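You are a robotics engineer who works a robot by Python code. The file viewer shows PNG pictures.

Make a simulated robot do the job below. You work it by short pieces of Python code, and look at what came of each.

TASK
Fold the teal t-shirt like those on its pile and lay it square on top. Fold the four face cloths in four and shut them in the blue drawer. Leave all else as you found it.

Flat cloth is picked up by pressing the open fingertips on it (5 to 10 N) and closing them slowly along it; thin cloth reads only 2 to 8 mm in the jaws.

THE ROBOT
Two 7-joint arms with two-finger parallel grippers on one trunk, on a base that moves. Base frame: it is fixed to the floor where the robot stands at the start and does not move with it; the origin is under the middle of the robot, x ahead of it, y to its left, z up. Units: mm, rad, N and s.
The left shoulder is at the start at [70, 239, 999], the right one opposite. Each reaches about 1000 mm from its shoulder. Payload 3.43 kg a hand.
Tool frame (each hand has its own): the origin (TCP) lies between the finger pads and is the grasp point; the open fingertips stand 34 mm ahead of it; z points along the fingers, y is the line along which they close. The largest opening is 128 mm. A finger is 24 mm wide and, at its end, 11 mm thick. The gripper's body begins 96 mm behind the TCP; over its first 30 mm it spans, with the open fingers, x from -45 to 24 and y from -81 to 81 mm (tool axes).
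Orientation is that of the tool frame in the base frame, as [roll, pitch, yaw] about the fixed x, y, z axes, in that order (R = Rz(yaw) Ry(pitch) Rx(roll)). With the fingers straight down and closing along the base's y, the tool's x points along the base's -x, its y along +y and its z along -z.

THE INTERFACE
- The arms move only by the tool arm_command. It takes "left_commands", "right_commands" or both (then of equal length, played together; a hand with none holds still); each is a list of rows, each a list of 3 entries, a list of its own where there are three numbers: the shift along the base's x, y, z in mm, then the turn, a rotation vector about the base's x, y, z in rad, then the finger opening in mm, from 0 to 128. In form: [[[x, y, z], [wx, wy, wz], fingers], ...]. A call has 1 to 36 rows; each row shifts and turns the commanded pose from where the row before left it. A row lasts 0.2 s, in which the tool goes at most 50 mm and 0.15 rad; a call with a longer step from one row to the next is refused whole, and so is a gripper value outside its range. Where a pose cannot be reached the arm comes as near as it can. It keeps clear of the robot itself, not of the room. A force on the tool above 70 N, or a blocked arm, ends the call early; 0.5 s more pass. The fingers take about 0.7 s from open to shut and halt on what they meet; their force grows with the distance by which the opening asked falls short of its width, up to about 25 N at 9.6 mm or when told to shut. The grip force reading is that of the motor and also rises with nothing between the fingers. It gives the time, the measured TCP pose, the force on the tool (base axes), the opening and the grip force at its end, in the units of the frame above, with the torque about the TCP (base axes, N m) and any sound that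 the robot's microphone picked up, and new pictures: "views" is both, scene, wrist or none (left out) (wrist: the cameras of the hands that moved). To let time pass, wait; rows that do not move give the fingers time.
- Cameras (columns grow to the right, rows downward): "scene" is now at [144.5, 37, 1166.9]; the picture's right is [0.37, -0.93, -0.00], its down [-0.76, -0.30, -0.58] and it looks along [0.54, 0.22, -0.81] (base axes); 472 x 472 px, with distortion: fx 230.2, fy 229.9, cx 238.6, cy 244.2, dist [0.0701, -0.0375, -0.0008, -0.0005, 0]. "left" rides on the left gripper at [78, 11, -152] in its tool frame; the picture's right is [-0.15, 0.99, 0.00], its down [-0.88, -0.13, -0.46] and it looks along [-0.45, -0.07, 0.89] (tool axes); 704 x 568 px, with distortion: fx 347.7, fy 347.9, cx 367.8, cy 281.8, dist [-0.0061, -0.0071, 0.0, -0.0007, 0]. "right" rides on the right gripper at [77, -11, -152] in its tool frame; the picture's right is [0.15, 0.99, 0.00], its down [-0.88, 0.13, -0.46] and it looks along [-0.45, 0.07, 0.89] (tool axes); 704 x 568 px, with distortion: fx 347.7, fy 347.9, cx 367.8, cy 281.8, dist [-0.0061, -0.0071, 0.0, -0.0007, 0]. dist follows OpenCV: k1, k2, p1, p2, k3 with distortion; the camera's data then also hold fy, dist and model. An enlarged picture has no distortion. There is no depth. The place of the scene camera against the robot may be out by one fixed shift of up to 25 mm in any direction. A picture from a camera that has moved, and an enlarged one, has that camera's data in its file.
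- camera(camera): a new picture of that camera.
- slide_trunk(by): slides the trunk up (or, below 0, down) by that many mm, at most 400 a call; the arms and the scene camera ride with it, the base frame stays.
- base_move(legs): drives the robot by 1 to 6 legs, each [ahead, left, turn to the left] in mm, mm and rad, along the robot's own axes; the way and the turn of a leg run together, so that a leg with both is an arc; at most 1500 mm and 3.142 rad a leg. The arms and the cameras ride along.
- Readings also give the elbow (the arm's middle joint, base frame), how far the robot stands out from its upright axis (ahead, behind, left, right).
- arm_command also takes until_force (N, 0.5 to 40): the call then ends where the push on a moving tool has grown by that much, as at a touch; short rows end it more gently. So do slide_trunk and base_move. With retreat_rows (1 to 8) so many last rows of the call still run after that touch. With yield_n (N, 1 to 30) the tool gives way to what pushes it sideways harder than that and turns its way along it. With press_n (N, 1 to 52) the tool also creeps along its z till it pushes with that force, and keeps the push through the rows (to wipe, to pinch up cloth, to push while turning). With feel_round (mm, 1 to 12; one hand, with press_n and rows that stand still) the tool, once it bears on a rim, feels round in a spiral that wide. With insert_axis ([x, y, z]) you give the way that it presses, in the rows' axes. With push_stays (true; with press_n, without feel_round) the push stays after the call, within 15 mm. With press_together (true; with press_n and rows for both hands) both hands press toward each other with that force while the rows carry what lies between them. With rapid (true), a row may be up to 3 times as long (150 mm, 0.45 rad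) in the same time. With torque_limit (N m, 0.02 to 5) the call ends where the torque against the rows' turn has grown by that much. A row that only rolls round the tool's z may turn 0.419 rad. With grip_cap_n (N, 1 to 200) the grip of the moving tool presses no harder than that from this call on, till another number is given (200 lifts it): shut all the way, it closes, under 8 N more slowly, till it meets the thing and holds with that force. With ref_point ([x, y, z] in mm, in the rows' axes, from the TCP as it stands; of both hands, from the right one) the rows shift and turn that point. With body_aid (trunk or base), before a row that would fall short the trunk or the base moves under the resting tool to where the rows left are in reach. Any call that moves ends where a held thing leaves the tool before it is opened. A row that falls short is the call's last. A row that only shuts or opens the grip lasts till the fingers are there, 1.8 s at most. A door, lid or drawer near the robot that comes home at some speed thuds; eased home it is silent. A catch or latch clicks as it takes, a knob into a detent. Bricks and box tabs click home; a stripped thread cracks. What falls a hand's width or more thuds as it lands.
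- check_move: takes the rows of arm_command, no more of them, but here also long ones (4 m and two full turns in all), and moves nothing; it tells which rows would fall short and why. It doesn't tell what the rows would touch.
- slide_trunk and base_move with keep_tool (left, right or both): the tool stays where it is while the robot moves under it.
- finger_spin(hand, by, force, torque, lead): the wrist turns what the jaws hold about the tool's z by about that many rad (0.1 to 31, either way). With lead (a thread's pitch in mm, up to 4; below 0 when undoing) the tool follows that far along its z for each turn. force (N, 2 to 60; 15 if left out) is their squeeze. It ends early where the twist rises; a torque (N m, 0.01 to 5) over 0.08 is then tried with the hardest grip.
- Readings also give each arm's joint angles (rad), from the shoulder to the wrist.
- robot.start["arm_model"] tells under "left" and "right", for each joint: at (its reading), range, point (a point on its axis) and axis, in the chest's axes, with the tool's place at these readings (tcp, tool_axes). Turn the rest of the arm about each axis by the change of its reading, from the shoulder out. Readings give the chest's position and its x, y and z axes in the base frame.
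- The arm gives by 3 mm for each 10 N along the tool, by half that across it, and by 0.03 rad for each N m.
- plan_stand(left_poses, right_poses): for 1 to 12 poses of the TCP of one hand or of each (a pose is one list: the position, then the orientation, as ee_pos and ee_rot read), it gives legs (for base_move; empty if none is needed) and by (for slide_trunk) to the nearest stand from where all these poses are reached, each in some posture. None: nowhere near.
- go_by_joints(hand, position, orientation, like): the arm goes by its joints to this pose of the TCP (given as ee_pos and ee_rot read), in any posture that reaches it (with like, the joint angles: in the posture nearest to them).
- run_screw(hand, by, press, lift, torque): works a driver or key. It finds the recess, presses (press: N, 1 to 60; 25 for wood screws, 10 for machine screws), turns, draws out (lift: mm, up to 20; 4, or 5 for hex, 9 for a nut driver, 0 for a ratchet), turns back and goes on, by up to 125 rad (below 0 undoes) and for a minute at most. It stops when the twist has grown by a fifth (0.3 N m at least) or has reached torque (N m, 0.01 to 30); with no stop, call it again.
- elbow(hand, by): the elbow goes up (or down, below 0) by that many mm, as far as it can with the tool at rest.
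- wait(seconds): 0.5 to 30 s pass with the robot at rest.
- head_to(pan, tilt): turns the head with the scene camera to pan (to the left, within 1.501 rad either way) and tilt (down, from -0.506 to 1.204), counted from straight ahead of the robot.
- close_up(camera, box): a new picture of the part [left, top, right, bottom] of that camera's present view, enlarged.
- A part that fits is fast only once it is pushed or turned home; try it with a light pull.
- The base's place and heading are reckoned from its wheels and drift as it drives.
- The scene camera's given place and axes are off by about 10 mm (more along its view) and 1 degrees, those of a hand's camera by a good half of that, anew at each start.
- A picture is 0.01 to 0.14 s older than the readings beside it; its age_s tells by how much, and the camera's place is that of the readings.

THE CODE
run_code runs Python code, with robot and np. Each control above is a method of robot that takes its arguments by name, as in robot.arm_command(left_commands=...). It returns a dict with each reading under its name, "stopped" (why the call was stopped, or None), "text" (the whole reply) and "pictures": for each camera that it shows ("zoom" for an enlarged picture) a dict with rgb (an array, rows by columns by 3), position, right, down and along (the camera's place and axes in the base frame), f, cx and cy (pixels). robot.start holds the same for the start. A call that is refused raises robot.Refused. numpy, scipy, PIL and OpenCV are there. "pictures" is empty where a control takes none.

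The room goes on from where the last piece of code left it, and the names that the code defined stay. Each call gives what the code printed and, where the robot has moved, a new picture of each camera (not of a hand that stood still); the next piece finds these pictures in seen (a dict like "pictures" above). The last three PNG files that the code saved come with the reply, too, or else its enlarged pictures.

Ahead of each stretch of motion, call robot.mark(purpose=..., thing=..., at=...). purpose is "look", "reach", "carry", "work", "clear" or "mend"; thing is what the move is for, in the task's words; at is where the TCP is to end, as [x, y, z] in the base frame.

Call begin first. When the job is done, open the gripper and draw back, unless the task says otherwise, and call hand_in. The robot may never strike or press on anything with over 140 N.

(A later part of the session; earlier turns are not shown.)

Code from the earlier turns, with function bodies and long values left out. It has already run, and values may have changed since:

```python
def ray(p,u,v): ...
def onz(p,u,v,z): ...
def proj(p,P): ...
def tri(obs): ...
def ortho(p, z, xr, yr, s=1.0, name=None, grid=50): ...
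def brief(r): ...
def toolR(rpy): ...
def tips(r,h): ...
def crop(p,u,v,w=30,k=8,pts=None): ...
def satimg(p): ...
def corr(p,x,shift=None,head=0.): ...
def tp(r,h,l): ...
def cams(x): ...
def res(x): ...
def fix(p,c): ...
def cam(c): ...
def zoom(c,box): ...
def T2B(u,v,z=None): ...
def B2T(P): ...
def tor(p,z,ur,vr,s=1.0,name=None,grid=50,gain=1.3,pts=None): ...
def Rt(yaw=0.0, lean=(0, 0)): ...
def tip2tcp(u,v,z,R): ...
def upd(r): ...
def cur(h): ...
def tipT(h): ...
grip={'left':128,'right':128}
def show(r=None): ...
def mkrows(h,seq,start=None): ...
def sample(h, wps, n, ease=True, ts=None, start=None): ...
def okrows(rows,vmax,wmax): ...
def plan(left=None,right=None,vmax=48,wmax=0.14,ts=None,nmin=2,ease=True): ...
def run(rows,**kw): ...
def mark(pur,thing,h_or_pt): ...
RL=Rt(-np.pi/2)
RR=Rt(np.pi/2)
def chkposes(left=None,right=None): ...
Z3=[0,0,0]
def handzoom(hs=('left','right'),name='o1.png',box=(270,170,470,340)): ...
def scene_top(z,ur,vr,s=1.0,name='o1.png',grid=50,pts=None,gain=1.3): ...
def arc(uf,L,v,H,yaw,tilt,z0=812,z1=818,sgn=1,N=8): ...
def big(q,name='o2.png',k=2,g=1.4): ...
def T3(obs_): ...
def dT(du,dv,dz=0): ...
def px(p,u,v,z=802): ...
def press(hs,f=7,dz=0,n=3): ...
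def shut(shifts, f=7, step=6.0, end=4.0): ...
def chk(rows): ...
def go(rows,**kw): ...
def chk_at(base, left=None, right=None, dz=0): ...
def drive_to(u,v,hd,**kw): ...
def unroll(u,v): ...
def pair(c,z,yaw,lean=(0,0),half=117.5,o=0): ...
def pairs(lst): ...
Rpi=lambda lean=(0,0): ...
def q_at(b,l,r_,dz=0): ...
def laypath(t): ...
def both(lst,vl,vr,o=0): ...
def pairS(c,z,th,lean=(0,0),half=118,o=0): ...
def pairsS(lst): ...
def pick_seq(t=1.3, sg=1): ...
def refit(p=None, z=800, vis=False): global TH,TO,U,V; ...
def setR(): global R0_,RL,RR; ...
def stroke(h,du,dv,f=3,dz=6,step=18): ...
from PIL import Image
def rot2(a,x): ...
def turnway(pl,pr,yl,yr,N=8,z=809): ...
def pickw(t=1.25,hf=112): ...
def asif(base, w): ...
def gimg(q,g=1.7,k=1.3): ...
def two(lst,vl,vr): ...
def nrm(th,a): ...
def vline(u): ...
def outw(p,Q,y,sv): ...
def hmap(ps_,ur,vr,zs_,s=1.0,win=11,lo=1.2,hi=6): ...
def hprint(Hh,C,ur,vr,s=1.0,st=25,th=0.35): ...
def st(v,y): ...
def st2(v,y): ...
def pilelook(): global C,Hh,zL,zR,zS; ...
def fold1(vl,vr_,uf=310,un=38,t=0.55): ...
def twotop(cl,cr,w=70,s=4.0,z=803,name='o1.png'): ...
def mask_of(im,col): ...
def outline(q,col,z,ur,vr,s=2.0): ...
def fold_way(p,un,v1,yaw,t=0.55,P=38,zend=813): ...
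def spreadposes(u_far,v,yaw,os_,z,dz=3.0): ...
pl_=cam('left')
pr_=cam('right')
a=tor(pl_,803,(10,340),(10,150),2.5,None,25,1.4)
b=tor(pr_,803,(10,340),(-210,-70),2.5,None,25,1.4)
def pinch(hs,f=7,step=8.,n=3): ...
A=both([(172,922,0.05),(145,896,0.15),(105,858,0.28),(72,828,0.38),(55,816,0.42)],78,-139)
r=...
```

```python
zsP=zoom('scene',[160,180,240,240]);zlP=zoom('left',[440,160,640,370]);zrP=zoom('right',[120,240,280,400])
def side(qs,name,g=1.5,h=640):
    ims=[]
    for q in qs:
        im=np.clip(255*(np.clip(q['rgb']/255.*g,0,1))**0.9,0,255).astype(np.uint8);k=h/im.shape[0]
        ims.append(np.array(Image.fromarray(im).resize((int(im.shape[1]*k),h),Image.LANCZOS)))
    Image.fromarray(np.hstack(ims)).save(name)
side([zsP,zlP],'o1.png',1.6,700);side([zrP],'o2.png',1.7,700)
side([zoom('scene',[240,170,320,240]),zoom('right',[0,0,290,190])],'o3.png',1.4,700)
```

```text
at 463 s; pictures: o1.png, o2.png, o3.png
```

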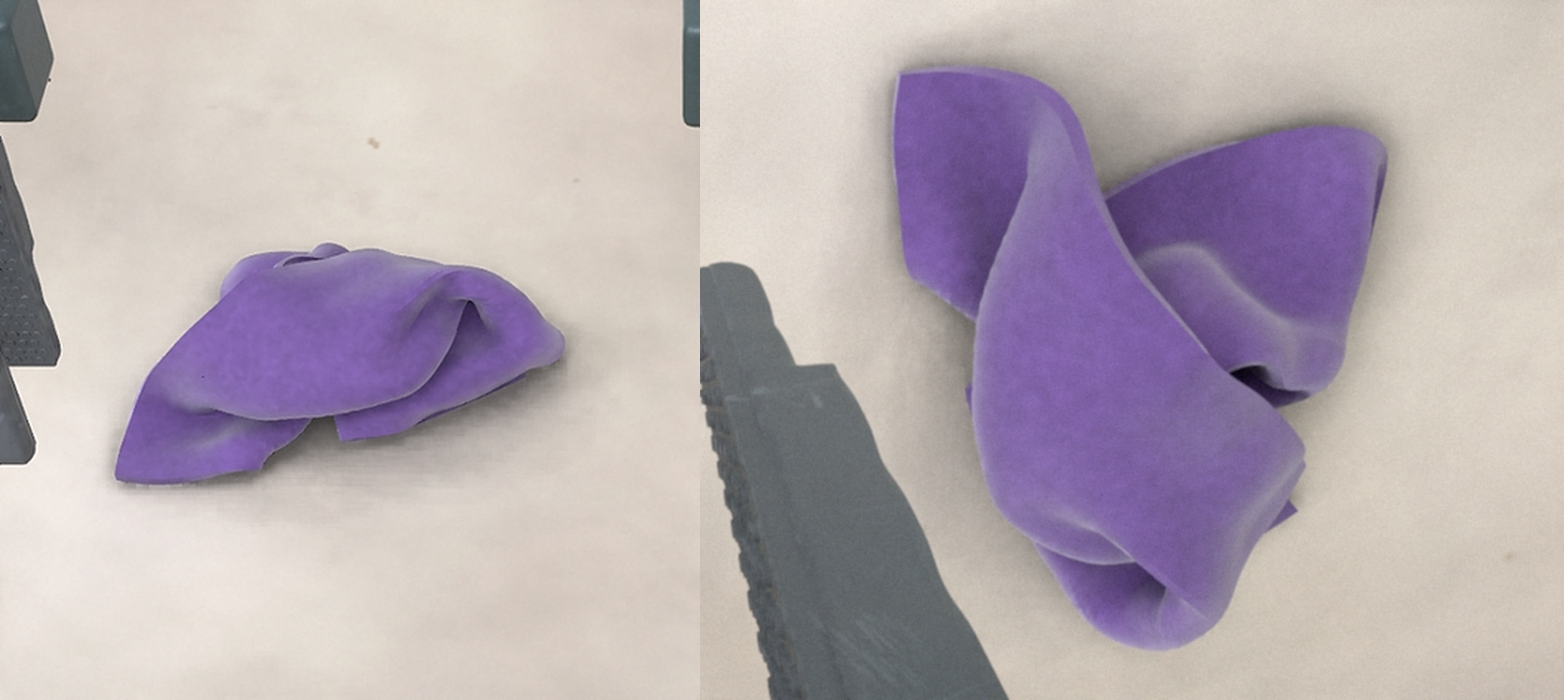

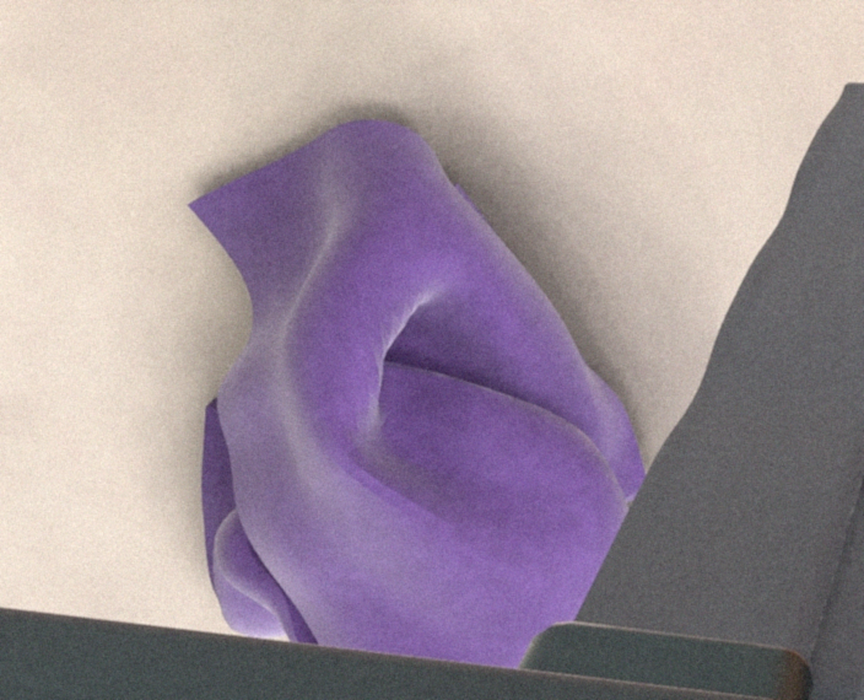

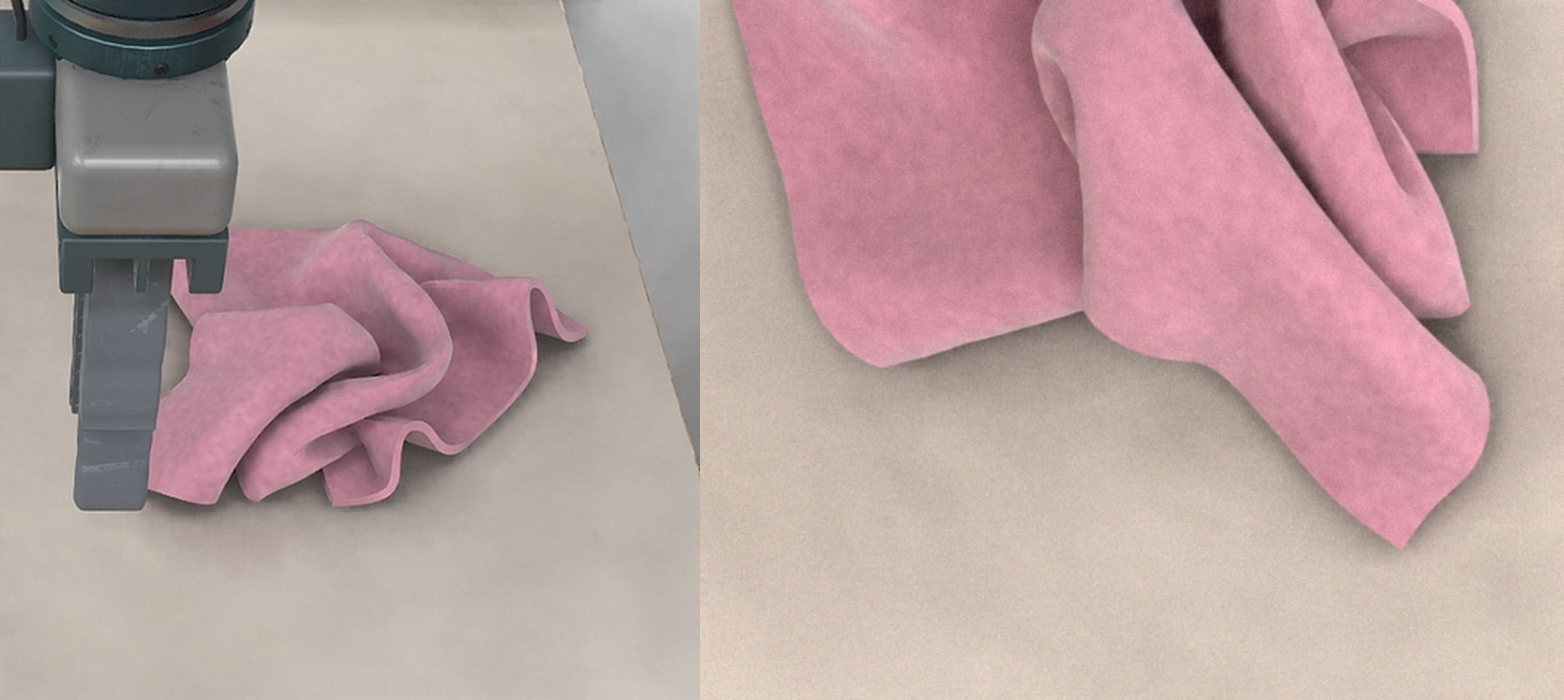

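```python
mark('reach','purple face cloth',(420,370,940))
r=drive_to(-250,165,0.0)
refit();setR();show()
zsP=zoom('scene',[155,205,245,275]);zlP=zoom('left',[280,130,520,380]);zrP=zoom('right',[230,240,420,410])
side([zsP,zlP],'o1.png',1.6,700)
```

```text
t 464.9 stopped None
  left tip [413.8 390.3 940.6] z-axis [ 0. -0. -1.] F [-0.5, -0.4, 0.5] M [0.06, -0.09, 0.0] open 36.1 gf 0.0 q [ 1.33  0.62 -1.41  1.54  1.37 -1.57 -0.67]
  right tip [417.8 110.1 940.8] z-axis [ 0. -0. -1.] F [-0.2, 0.1, -0.1] M [0.0, -0.05, 0.0] open 35.7 gf 0.0 q [ 1.61  0.3  -1.88  1.41  1.65 -1.28 -0.48]
base [-257.5  164.7] 0.01
edge u at robot 1.0 slope -0.0012 n 202 sd 0.5 span -177..734
t 464.9 stopped None
  left tip [413.  389.8 940.6] z-axis [ 0. -0. -1.] F [-0.5, -0.4, 0.5] M [0.06, -0.09, 0.0] open 36.1 gf 0.0 q [ 1.33  0.62 -1.41  1.54  1.37 -1.57 -0.67]
  right tip [416.8 109.6 940.8] z-axis [ 0. -0. -1.] F [-0.2, 0.1, -0.1] M [0.0, -0.05, 0.0] open 35.7 gf 0.0 q [ 1.61  0.3  -1.88  1.41  1.65 -1.28 -0.48]
at 465 s; pictures: scene, right, left, o1.png
```

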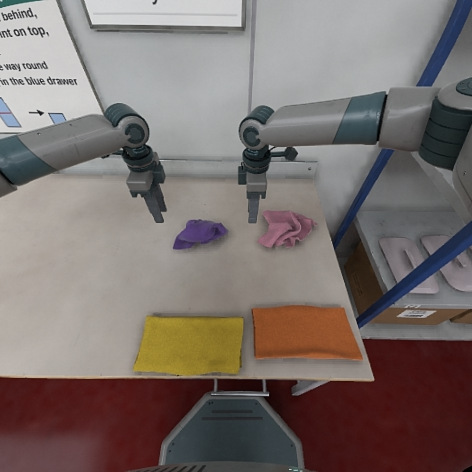

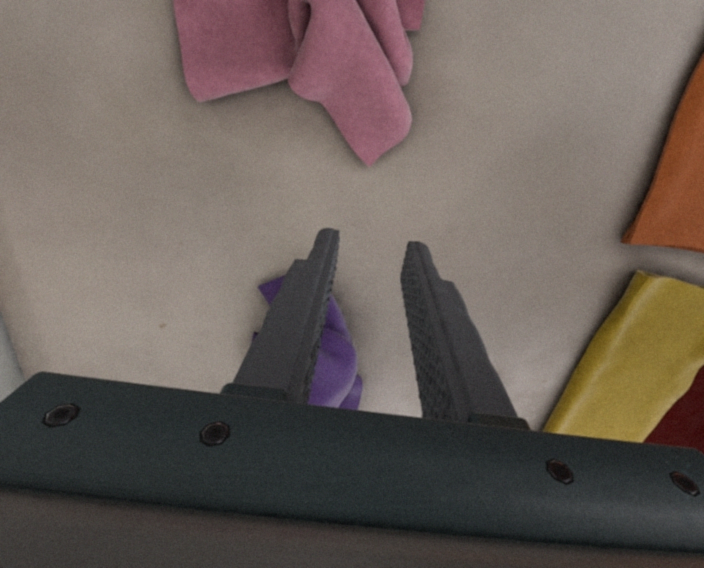

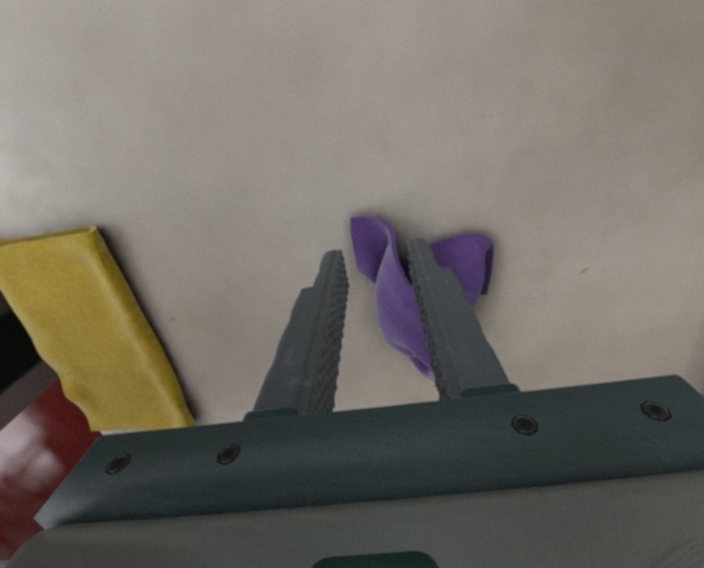

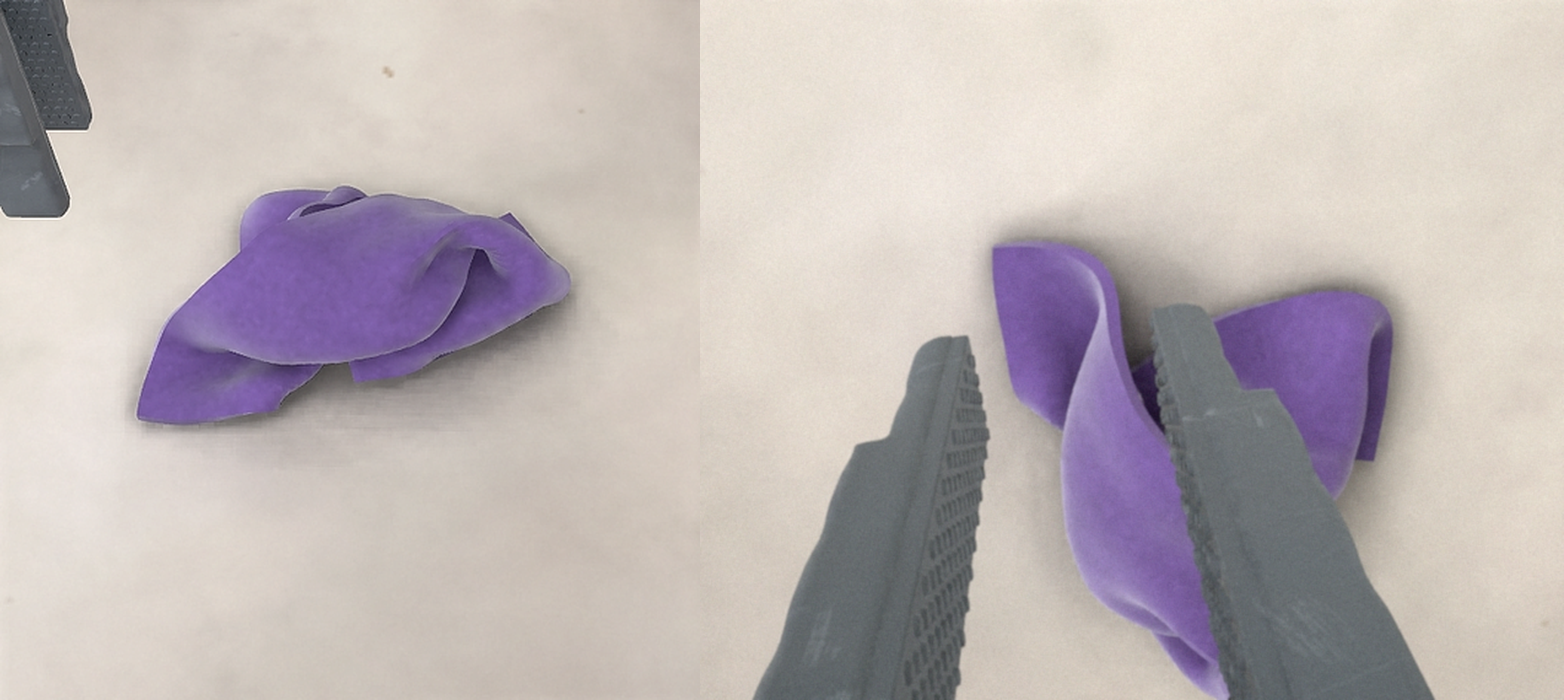

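```python
ps=cam('scene');pl_=cam('left');pr_=cam('right')
ks=472/700;kl=zlP['rgb'].shape[0]/700
print('P1',T3([(zsP,138*ks,417*ks),(zlP,(992-700)*kl,247*kl)]))
print('P1 kink',T3([(zsP,280*ks,410*ks),(zlP,(1015-700)*kl,396*kl)]))
print('P1 ridge',T3([(zsP,166*ks,320*ks),(zlP,(1112-700)*kl,280*kl)]))
print('P3',T3([(zsP,511*ks,213*ks),(pr_,258,287)]))
print('P2',px(zsP,355*ks,382*ks,803),'P4',px(zlP,(1375-700)*kl,461*kl,803))
a=tor(zsP,803,(350,560),(160,420),2.6,None,25,1.7);b=tor(zlP,803,(350,560),(160,420),2.6,None,25,1.7)
Image.fromarray(np.hstack([np.array(a),np.array(b)])).save('o1.png')
```

```text
P1 (array([388.9, 379.7, 800.7]), [0.4, 0.4])
P1 kink (array([390.6, 319.5, 800.5]), [3.8, 3.8])
P1 ridge (array([427.7, 369.5, 822.3]), [0.3, 0.3])
P3 (array([514.8, 219.6, 801.8]), [0.3, 0.3])
P2 [408.3 284.4 803. ] P4 [518.9 278.2 803. ]
at 465 s; pictures: o1.png
```

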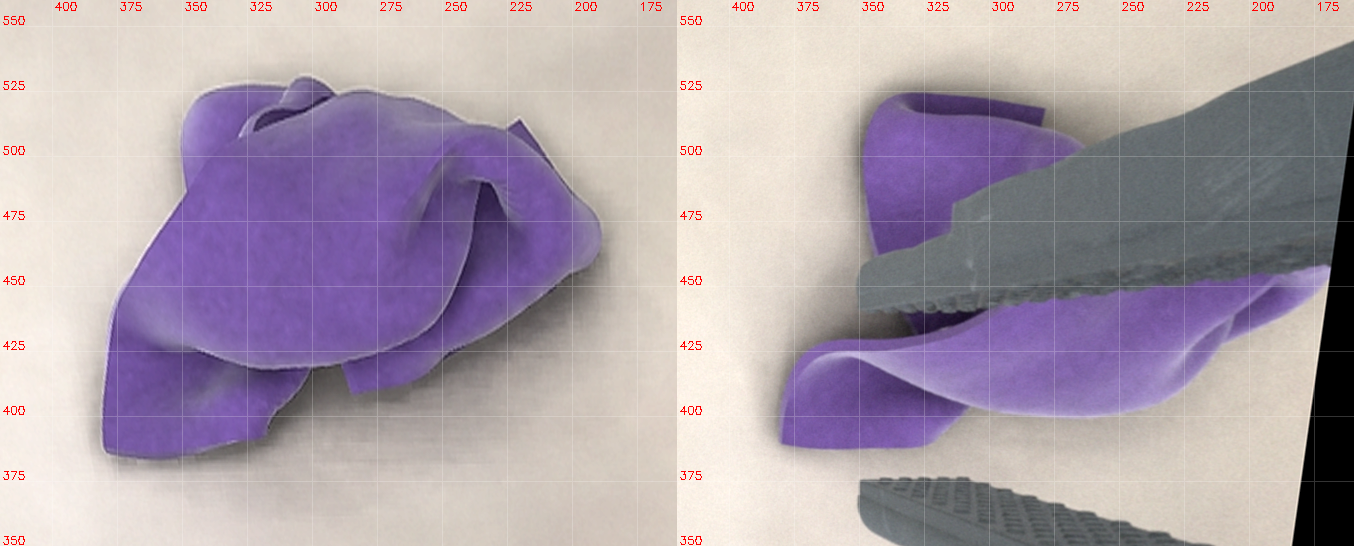

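```python
yP3=2.04
L=[((399,357,880),Rt(0),30),((399,357,803),Rt(0),30),((370,385,1100),RL,0),((215,385,930),RL,0),((320,385,810),RL,0)]
R=[((497,222,880),Rt(yP3),30),((497,222,803),Rt(yP3),30),((370,165,1100),RR,0),((215,165,930),RR,0),((320,165,810),RR,0)]
for b,dz in [((-258,165,0.01),0),((-258,165,0.01),-80),((-225,200,0),0),((-240,240,0),0)]: print(b,dz,q_at(b,L,R,dz))
```

```text
(-258, 165, 0.01) 0 (False, [('right', '2', 'the arm is stretched', '17.0')])
(-258, 165, 0.01) -80 (True, [])
(-225, 200, 0) 0 (True, [])
(-240, 240, 0) 0 (True, [])
at 465 s; pictures: scene
```

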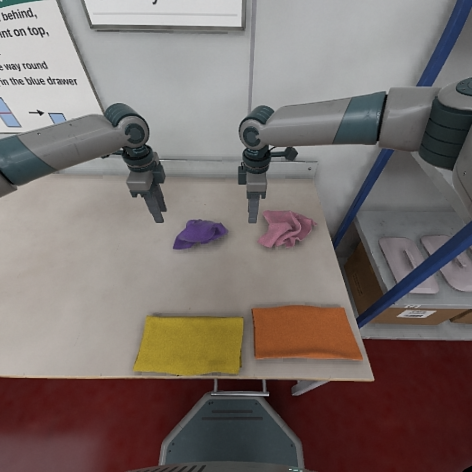

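```python
mark('reach','purple face cloth',(399,357,804))
r=go(plan(left=[((399,357,945),Rt(0),30)],right=[((497,222,945),Rt(yP3),30)]))
r=upd(robot.slide_trunk(by=-80));show(r)
twotop((400,360),(495,225),w=55,s=5.5)
handzoom(name='o2.png',box=(200,100,540,380))
```

```text
rows 14 every row is in reach
t 468.7 stopped None
  left tip [399.4 357.4 944.9] z-axis [-0. -0. -1.] F [0.0, 0.2, 0.0] M [-0.05, 0.01, -0.01] open 30.0 gf 0.2 q [ 1.25  0.57 -1.29  1.58  1.3  -1.67  0.95]
  right tip [498.  222.8 944.6] z-axis [ 0. -0. -1.] F [0.0, -0.3, 0.0] M [0.05, -0.02, -0.02] open 29.6 gf 0.1 q [ 1.52 -0.1  -1.78  0.71  1.69 -1.4  -1.23]
t 470.4 stopped None
  left tip [398.6 355.8 866.2] z-axis [ 0. -0. -1.] F [0.1, 0.2, 0.4] M [-0.05, 0.02, 0.0] open 30.0 gf 0.0 q [ 1.26  0.57 -1.3   1.59  1.31 -1.66  0.96]
  right tip [496.9 222.1 865.7] z-axis [ 0. -0. -1.] F [0.4, -0.3, -0.1] M [0.07, 0.06, -0.01] open 29.6 gf 0.0 q [ 1.53 -0.1  -1.8   0.71  1.71 -1.39 -1.23]
at 470 s; pictures: scene, right, left, o1.png, o2.png
```

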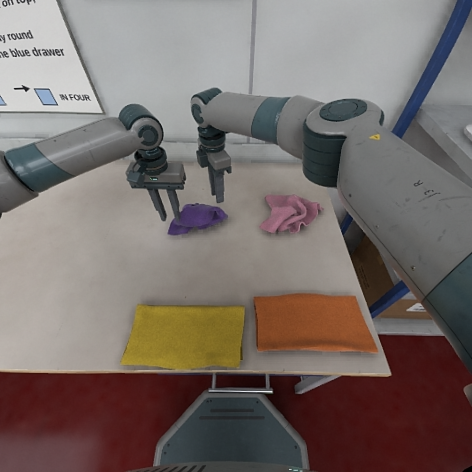

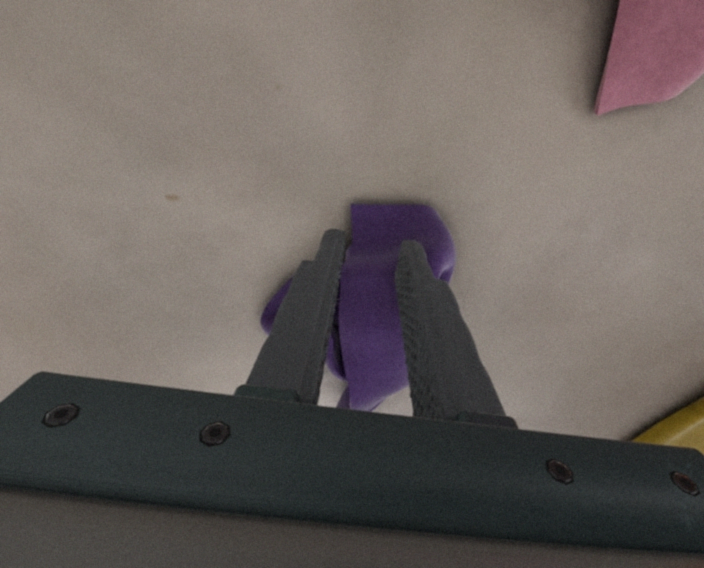

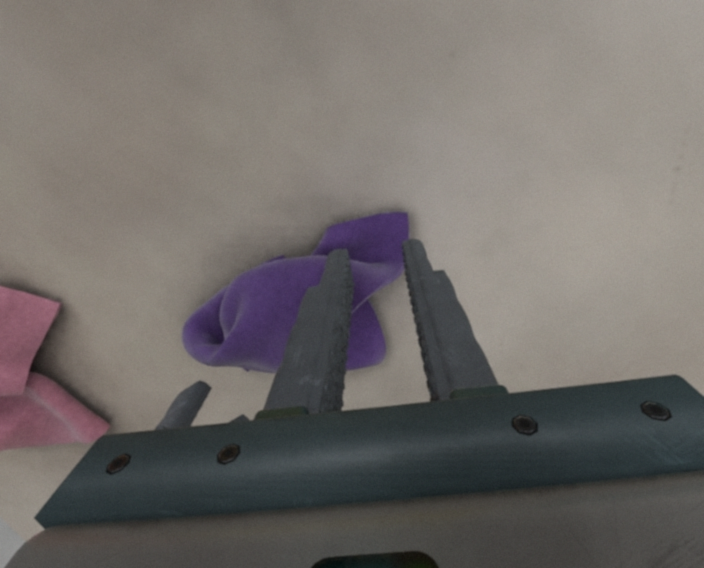

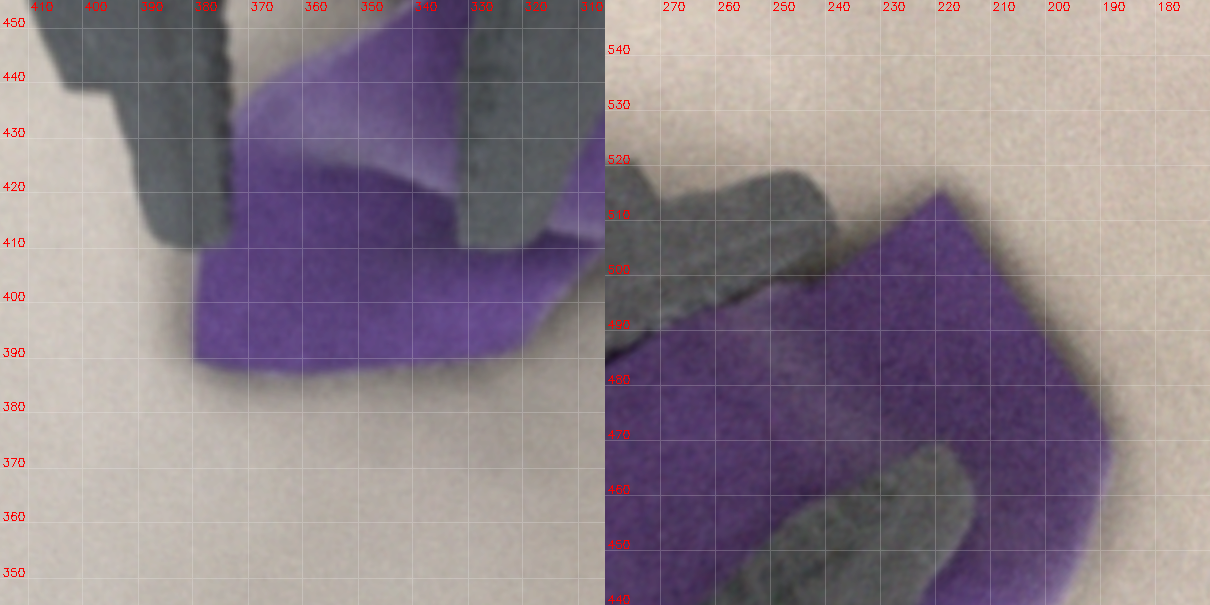

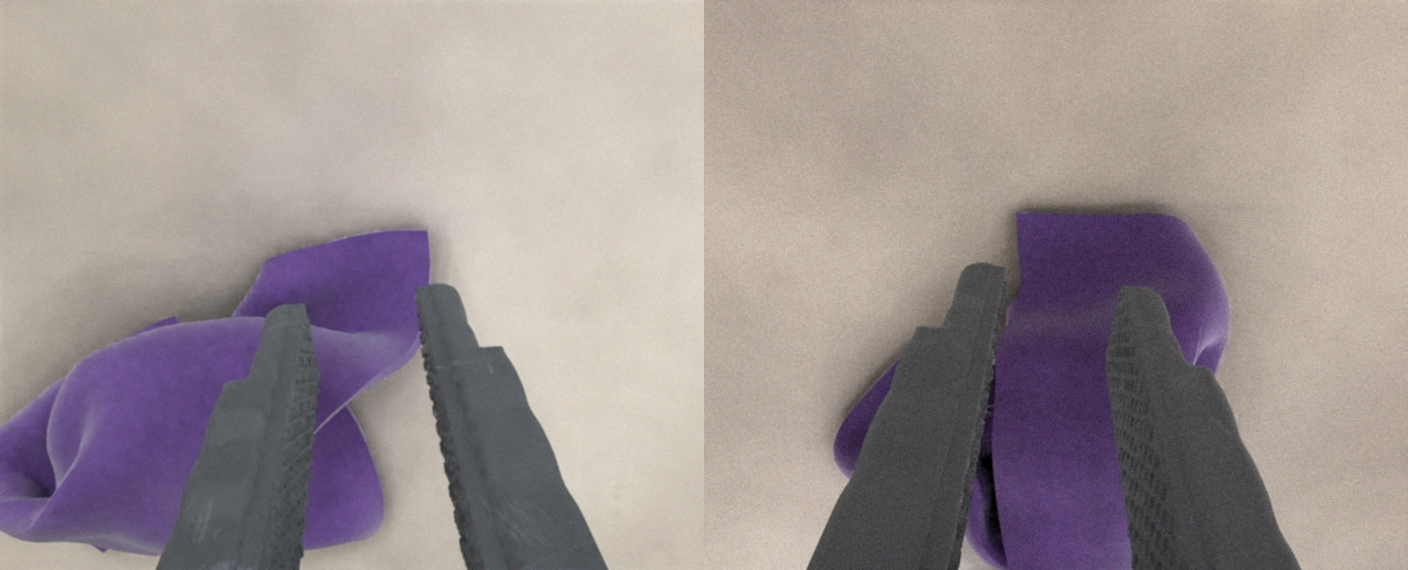

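```python
yP3=2.2
e1=np.array([np.cos(2.24),np.sin(2.24)]);e2=np.array([np.cos(3.77),np.sin(3.77)]);c3=np.array([516,219])+20*e2+12*e1;print(c3)
r=go(plan(left=[((391,359,830),Rt(0),28),((397,359,808),Rt(0),28)],right=[((c3[0]+4,c3[1],830),Rt(yP3),27),((*c3,808),Rt(yP3),27)],vmax=22))
r=pinch(['left','right'],step=7)
handzoom(name='o2.png',box=(250,140,490,340))
```

```text
[492.376 216.655]
rows 4 every row is in reach
t 472.0 stopped None
  left tip [397.2 358.5 806.9] z-axis [-0.01  0.   -1.  ] F [-0.2, 0.1, 0.5] M [-0.04, -0.04, 0.01] open 26.0 gf 0.1 q [ 1.18  0.56 -1.33  1.54  1.24 -1.59  0.93]
  right tip [492.7 216.9 807.3] z-axis [-0. -0. -1.] F [0.6, 0.4, 1.3] M [0.0, 0.07, -0.04] open 26.7 gf 0.1 q [ 1.44 -0.1  -1.8   0.67  1.66 -1.33 -1.4 ]
t 473.6 stopped None
  left tip [397.7 358.8 803.3] z-axis [-0.  0. -1.] F [-1.4, 0.8, 6.6] M [-0.06, -0.06, 0.0] open 26.0 gf 0.1 q [ 1.18  0.56 -1.33  1.53  1.23 -1.58  0.93]
  right tip [492.8 216.8 805.2] z-axis [-0.01 -0.   -1.  ] F [-0.4, -0.1, 6.0] M [0.02, 0.2, -0.03] open 26.7 gf 0.1 q [ 1.43 -0.11 -1.8   0.65  1.66 -1.33 -1.43]
t 480.4 stopped None
  left tip [397.9 358.3 803.3] z-axis [-0. -0. -1.] F [-1.6, -1.2, 7.5] M [0.06, -0.04, 0.0] open 4.0 gf 25.0 q [ 1.18  0.56 -1.32  1.53  1.23 -1.58  0.92]
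  right tip [492.6 216.3 805.1] z-axis [-0. -0. -1.] F [1.0, -0.2, 6.6] M [-0.03, 0.04, -0.02] open 4.2 gf 6.1 q [ 1.43 -0.11 -1.79  0.66  1.65 -1.33 -1.43]
at 480 s; pictures: scene, right, left, o2.png
```

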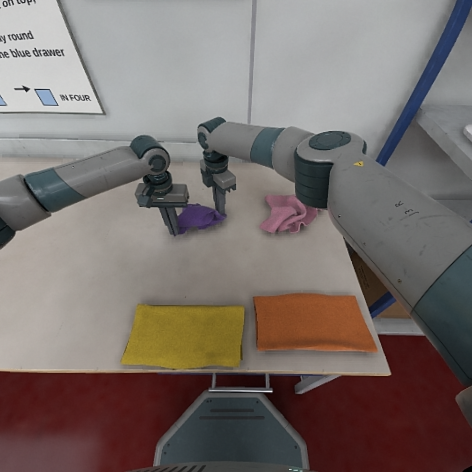

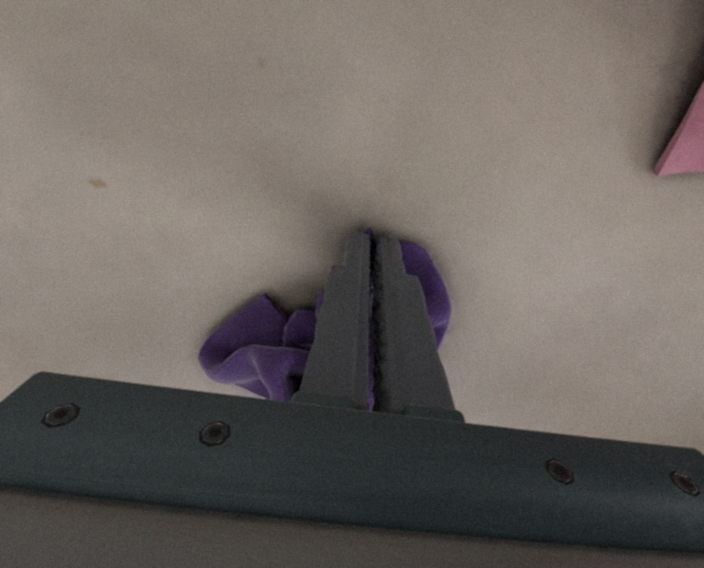

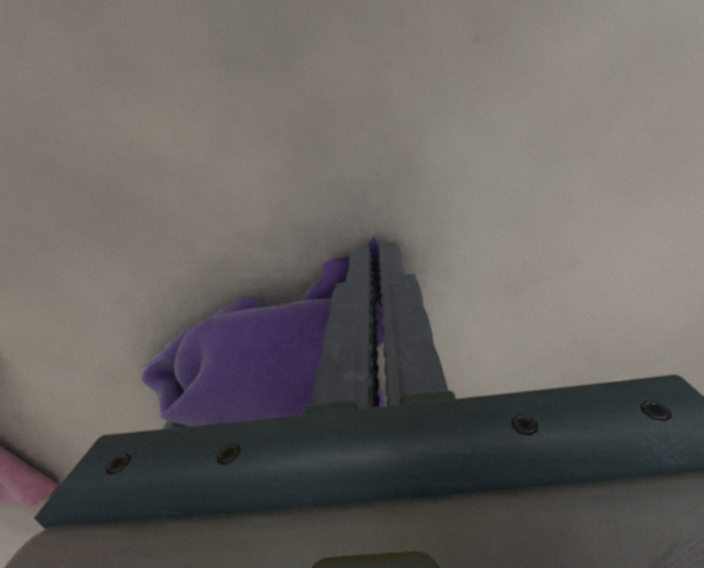

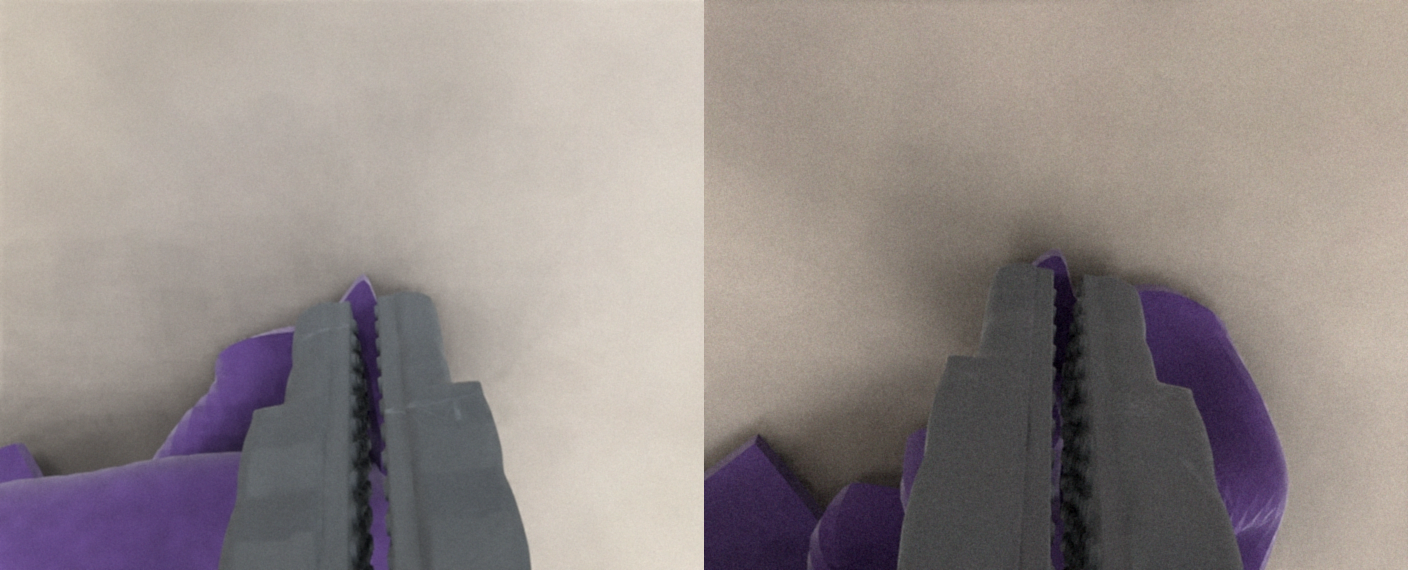

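```python
mark('work','purple face cloth: shake it open',(350,392,1075))
r=upd(robot.slide_trunk(by=80));show(r)
r=go(plan(left=[((385,378,960),Rt(-0.7),0),((352,390,1075),RL,0)],right=[((445,190,960),Rt(1.9),0),((352,156,1075),RR,0)],vmax=36))
big(zoom('scene',[120,120,320,300]),'o1.png',2,1.4)
handzoom(name='o2.png',box=(150,60,590,420))
```

```text
t 481.6 stopped the held thing left the tool; the commanded pose is now the measured one
  left tip [398.9 359.4 825.3] z-axis [-0.01  0.   -1.  ] F [-0.1, -0.3, 0.3] M [0.03, -0.03, 0.0] open 3.8 gf 24.9 q [ 1.18  0.56 -1.33  1.54  1.24 -1.59  0.93]
  right tip [493.9 217.3 826.8] z-axis [-0.01 -0.   -1.  ] F [0.1, -0.1, 0.2] M [0.01, 0.01, -0.03] open 0.0 gf 19.8 q [ 1.43 -0.11 -1.79  0.66  1.65 -1.34 -1.42]
rows 14 every row is in reach
t 485.3 stopped None
  left tip [ 351.   389.8 1076.9] z-axis [ 0. -0. -1.] F [-0.3, -0.2, 0.3] M [0.04, -0.07, 0.04] open 3.6 gf 25.2 q [ 1.65  0.71 -1.39  1.76  1.67 -1.78 -0.51]
  right tip [ 350.2  154.3 1077.4] z-axis [ 0. -0. -1.] F [0.6, 0.5, -0.3] M [-0.1, 0.11, -0.05] open 0.0 gf 19.9 q [ 1.85  0.29 -1.69  1.6   1.83 -1.53 -0.27]
at 488 s; pictures: scene, right, left, o1.png, o2.png
```

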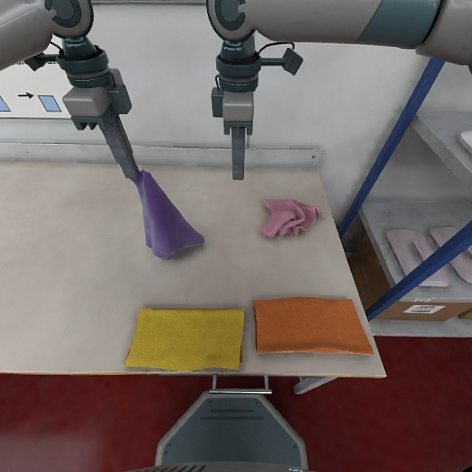

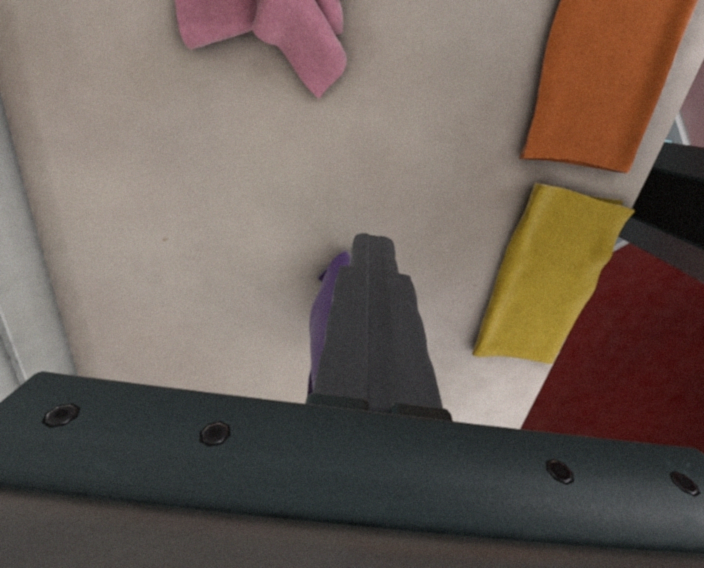

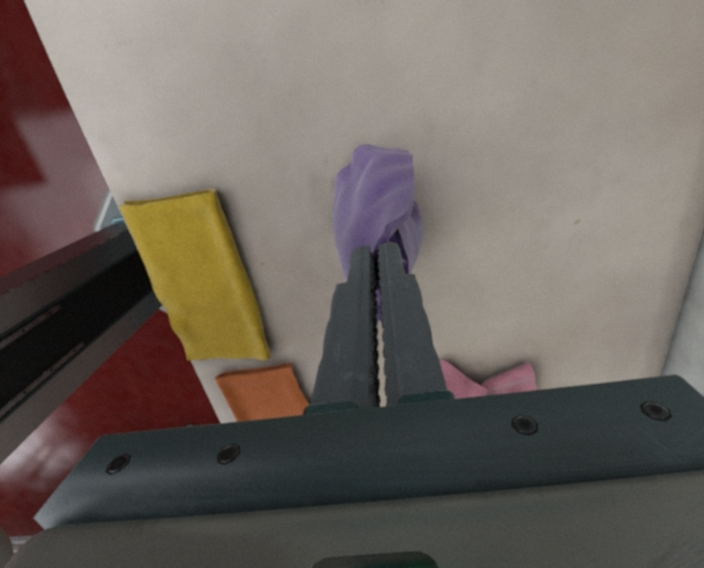

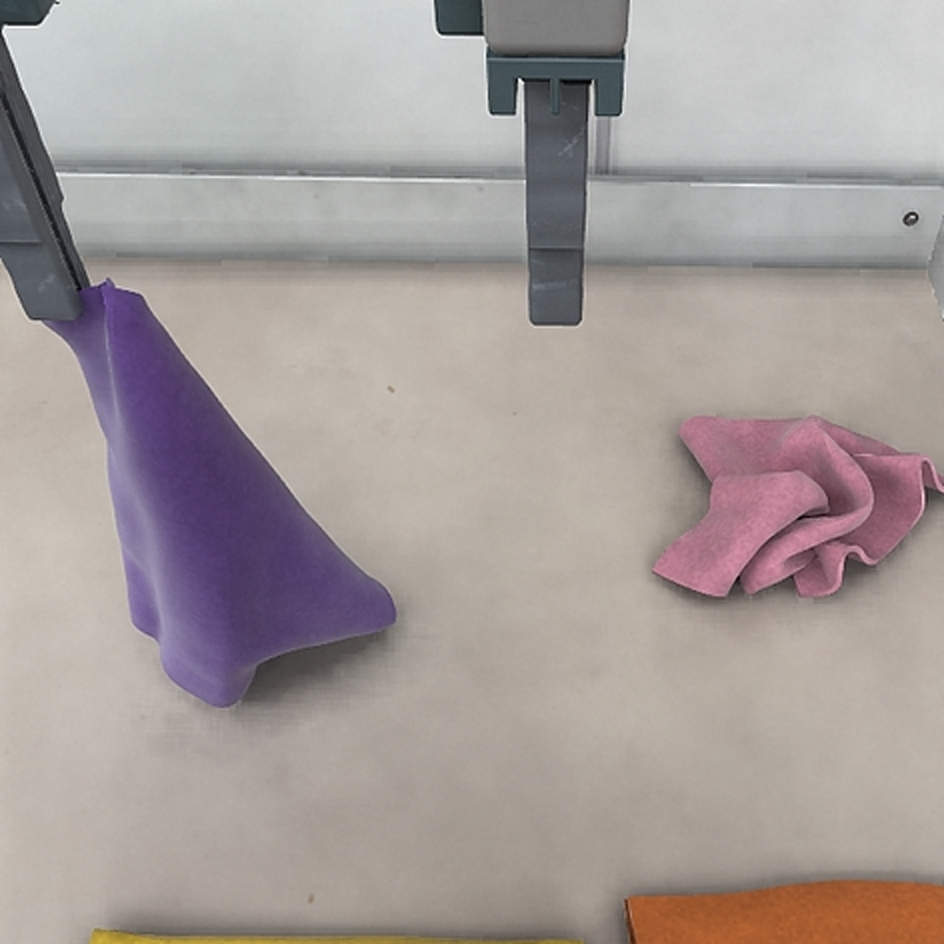

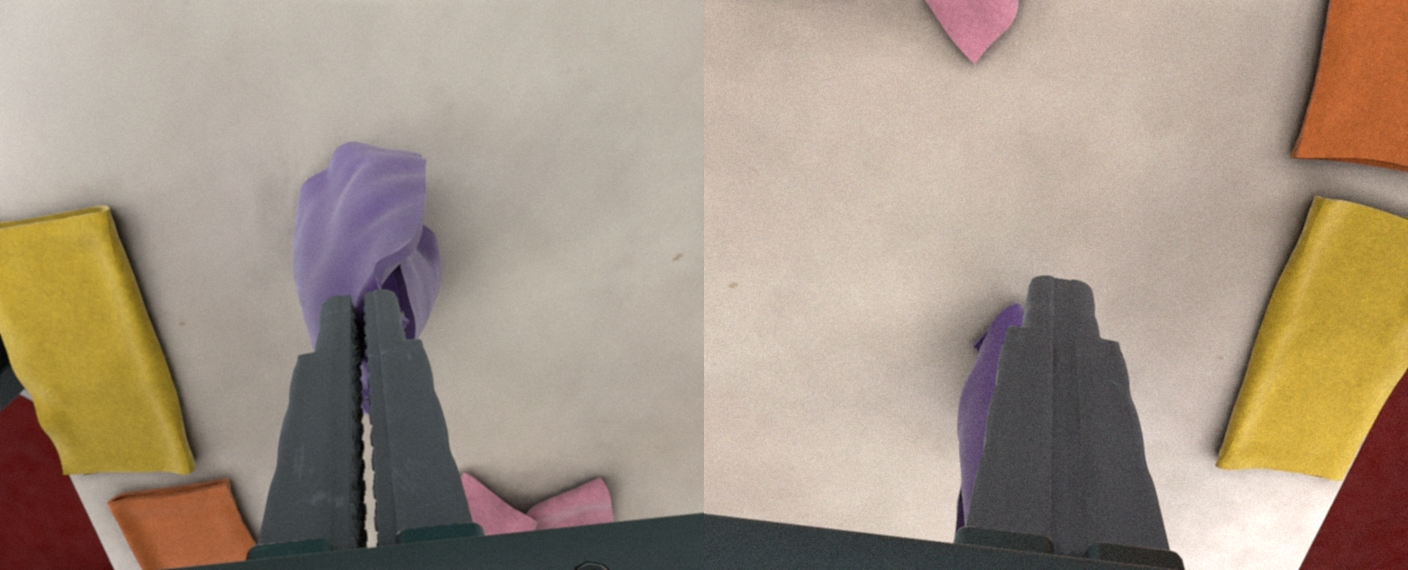

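```python
zs=zoom('scene',[120,160,225,270]);zl=zoom('left',[300,130,460,290]);zr=zoom('right',[270,220,390,340])
side([zs,zl],'o1.png',1.7,700);side([zr],'o2.png',1.8,700)
```

```text
at 488 s; pictures: o1.png, o2.png
```

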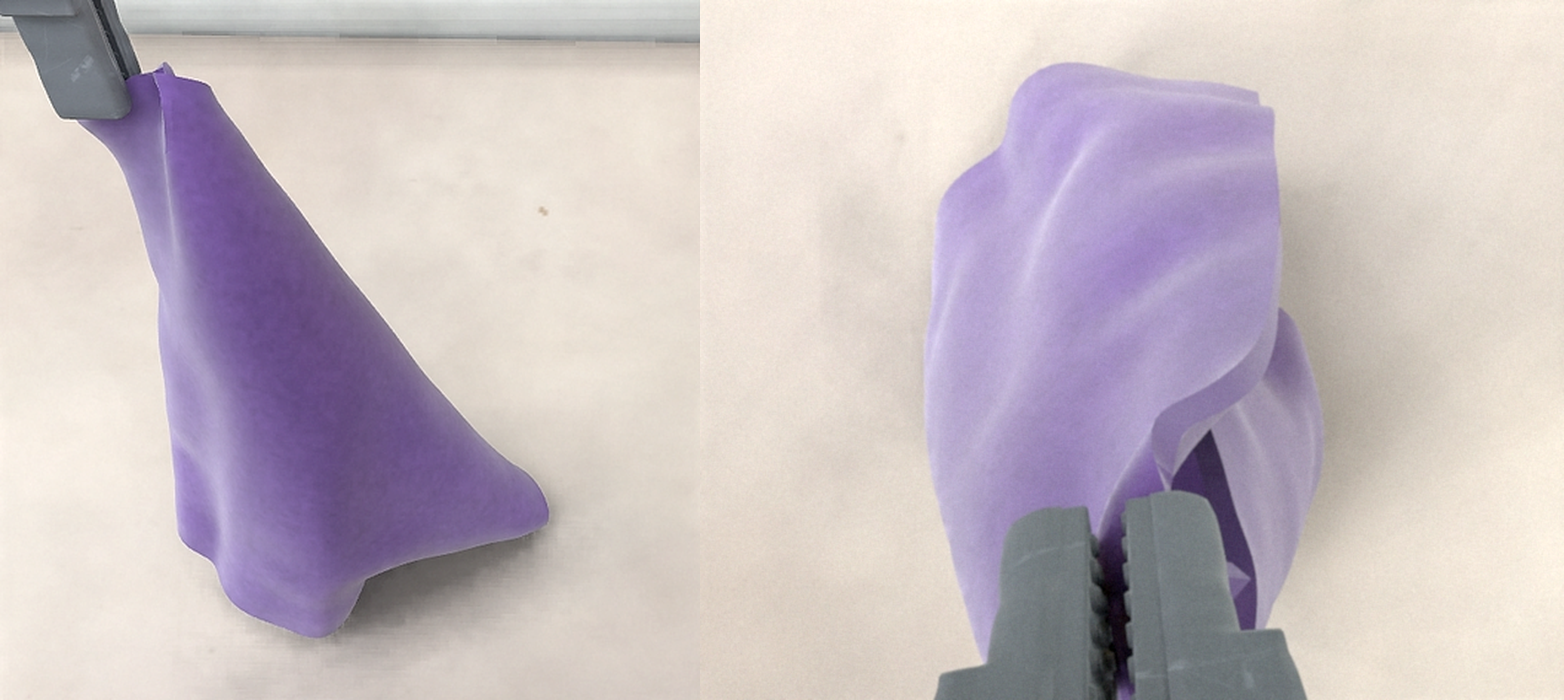

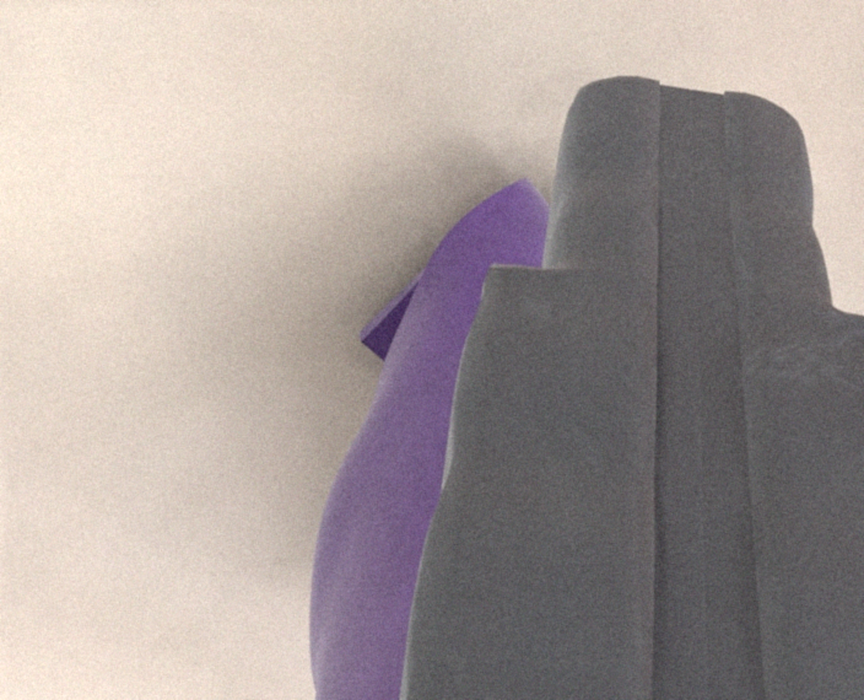

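```python
mark('mend','purple face cloth: take the second corner again',(350,170,990))
rows=plan(left=[((350,375,1195),Rt(-np.pi+0.02),0)],right=[((350,170,990),Rt(np.pi/2,(0,0.7)),70)],vmax=30,wmax=0.12)
r=go(rows)
r=upd(robot.wait(seconds=1.0))
zs=zoom('scene',[90,90,230,270]);zr=zoom('right',[200,120,540,400])
side([zs,zr],'o1.png',1.6,700)
```

```text
rows 16 every row is in reach
t 492.2 stopped None
  left tip [ 349.6  375.4 1195.4] z-axis [-0. -0. -1.] F [0.1, -0.5, -0.3] M [0.08, 0.0, 0.06] open 3.4 gf 24.6 q [ 1.95  0.64 -1.53  1.63  1.9  -1.81 -2.09]
  right tip [349.9 170.6 989.9] z-axis [ 0.    0.65 -0.76] F [0.4, 2.4, 1.2] M [-0.46, 0.01, 0.12] open 70.1 gf 0.0 q [ 1.44  0.64 -1.5   1.79  1.79 -0.95 -0.52]
at 494 s; pictures: scene, right, left, o1.png
```

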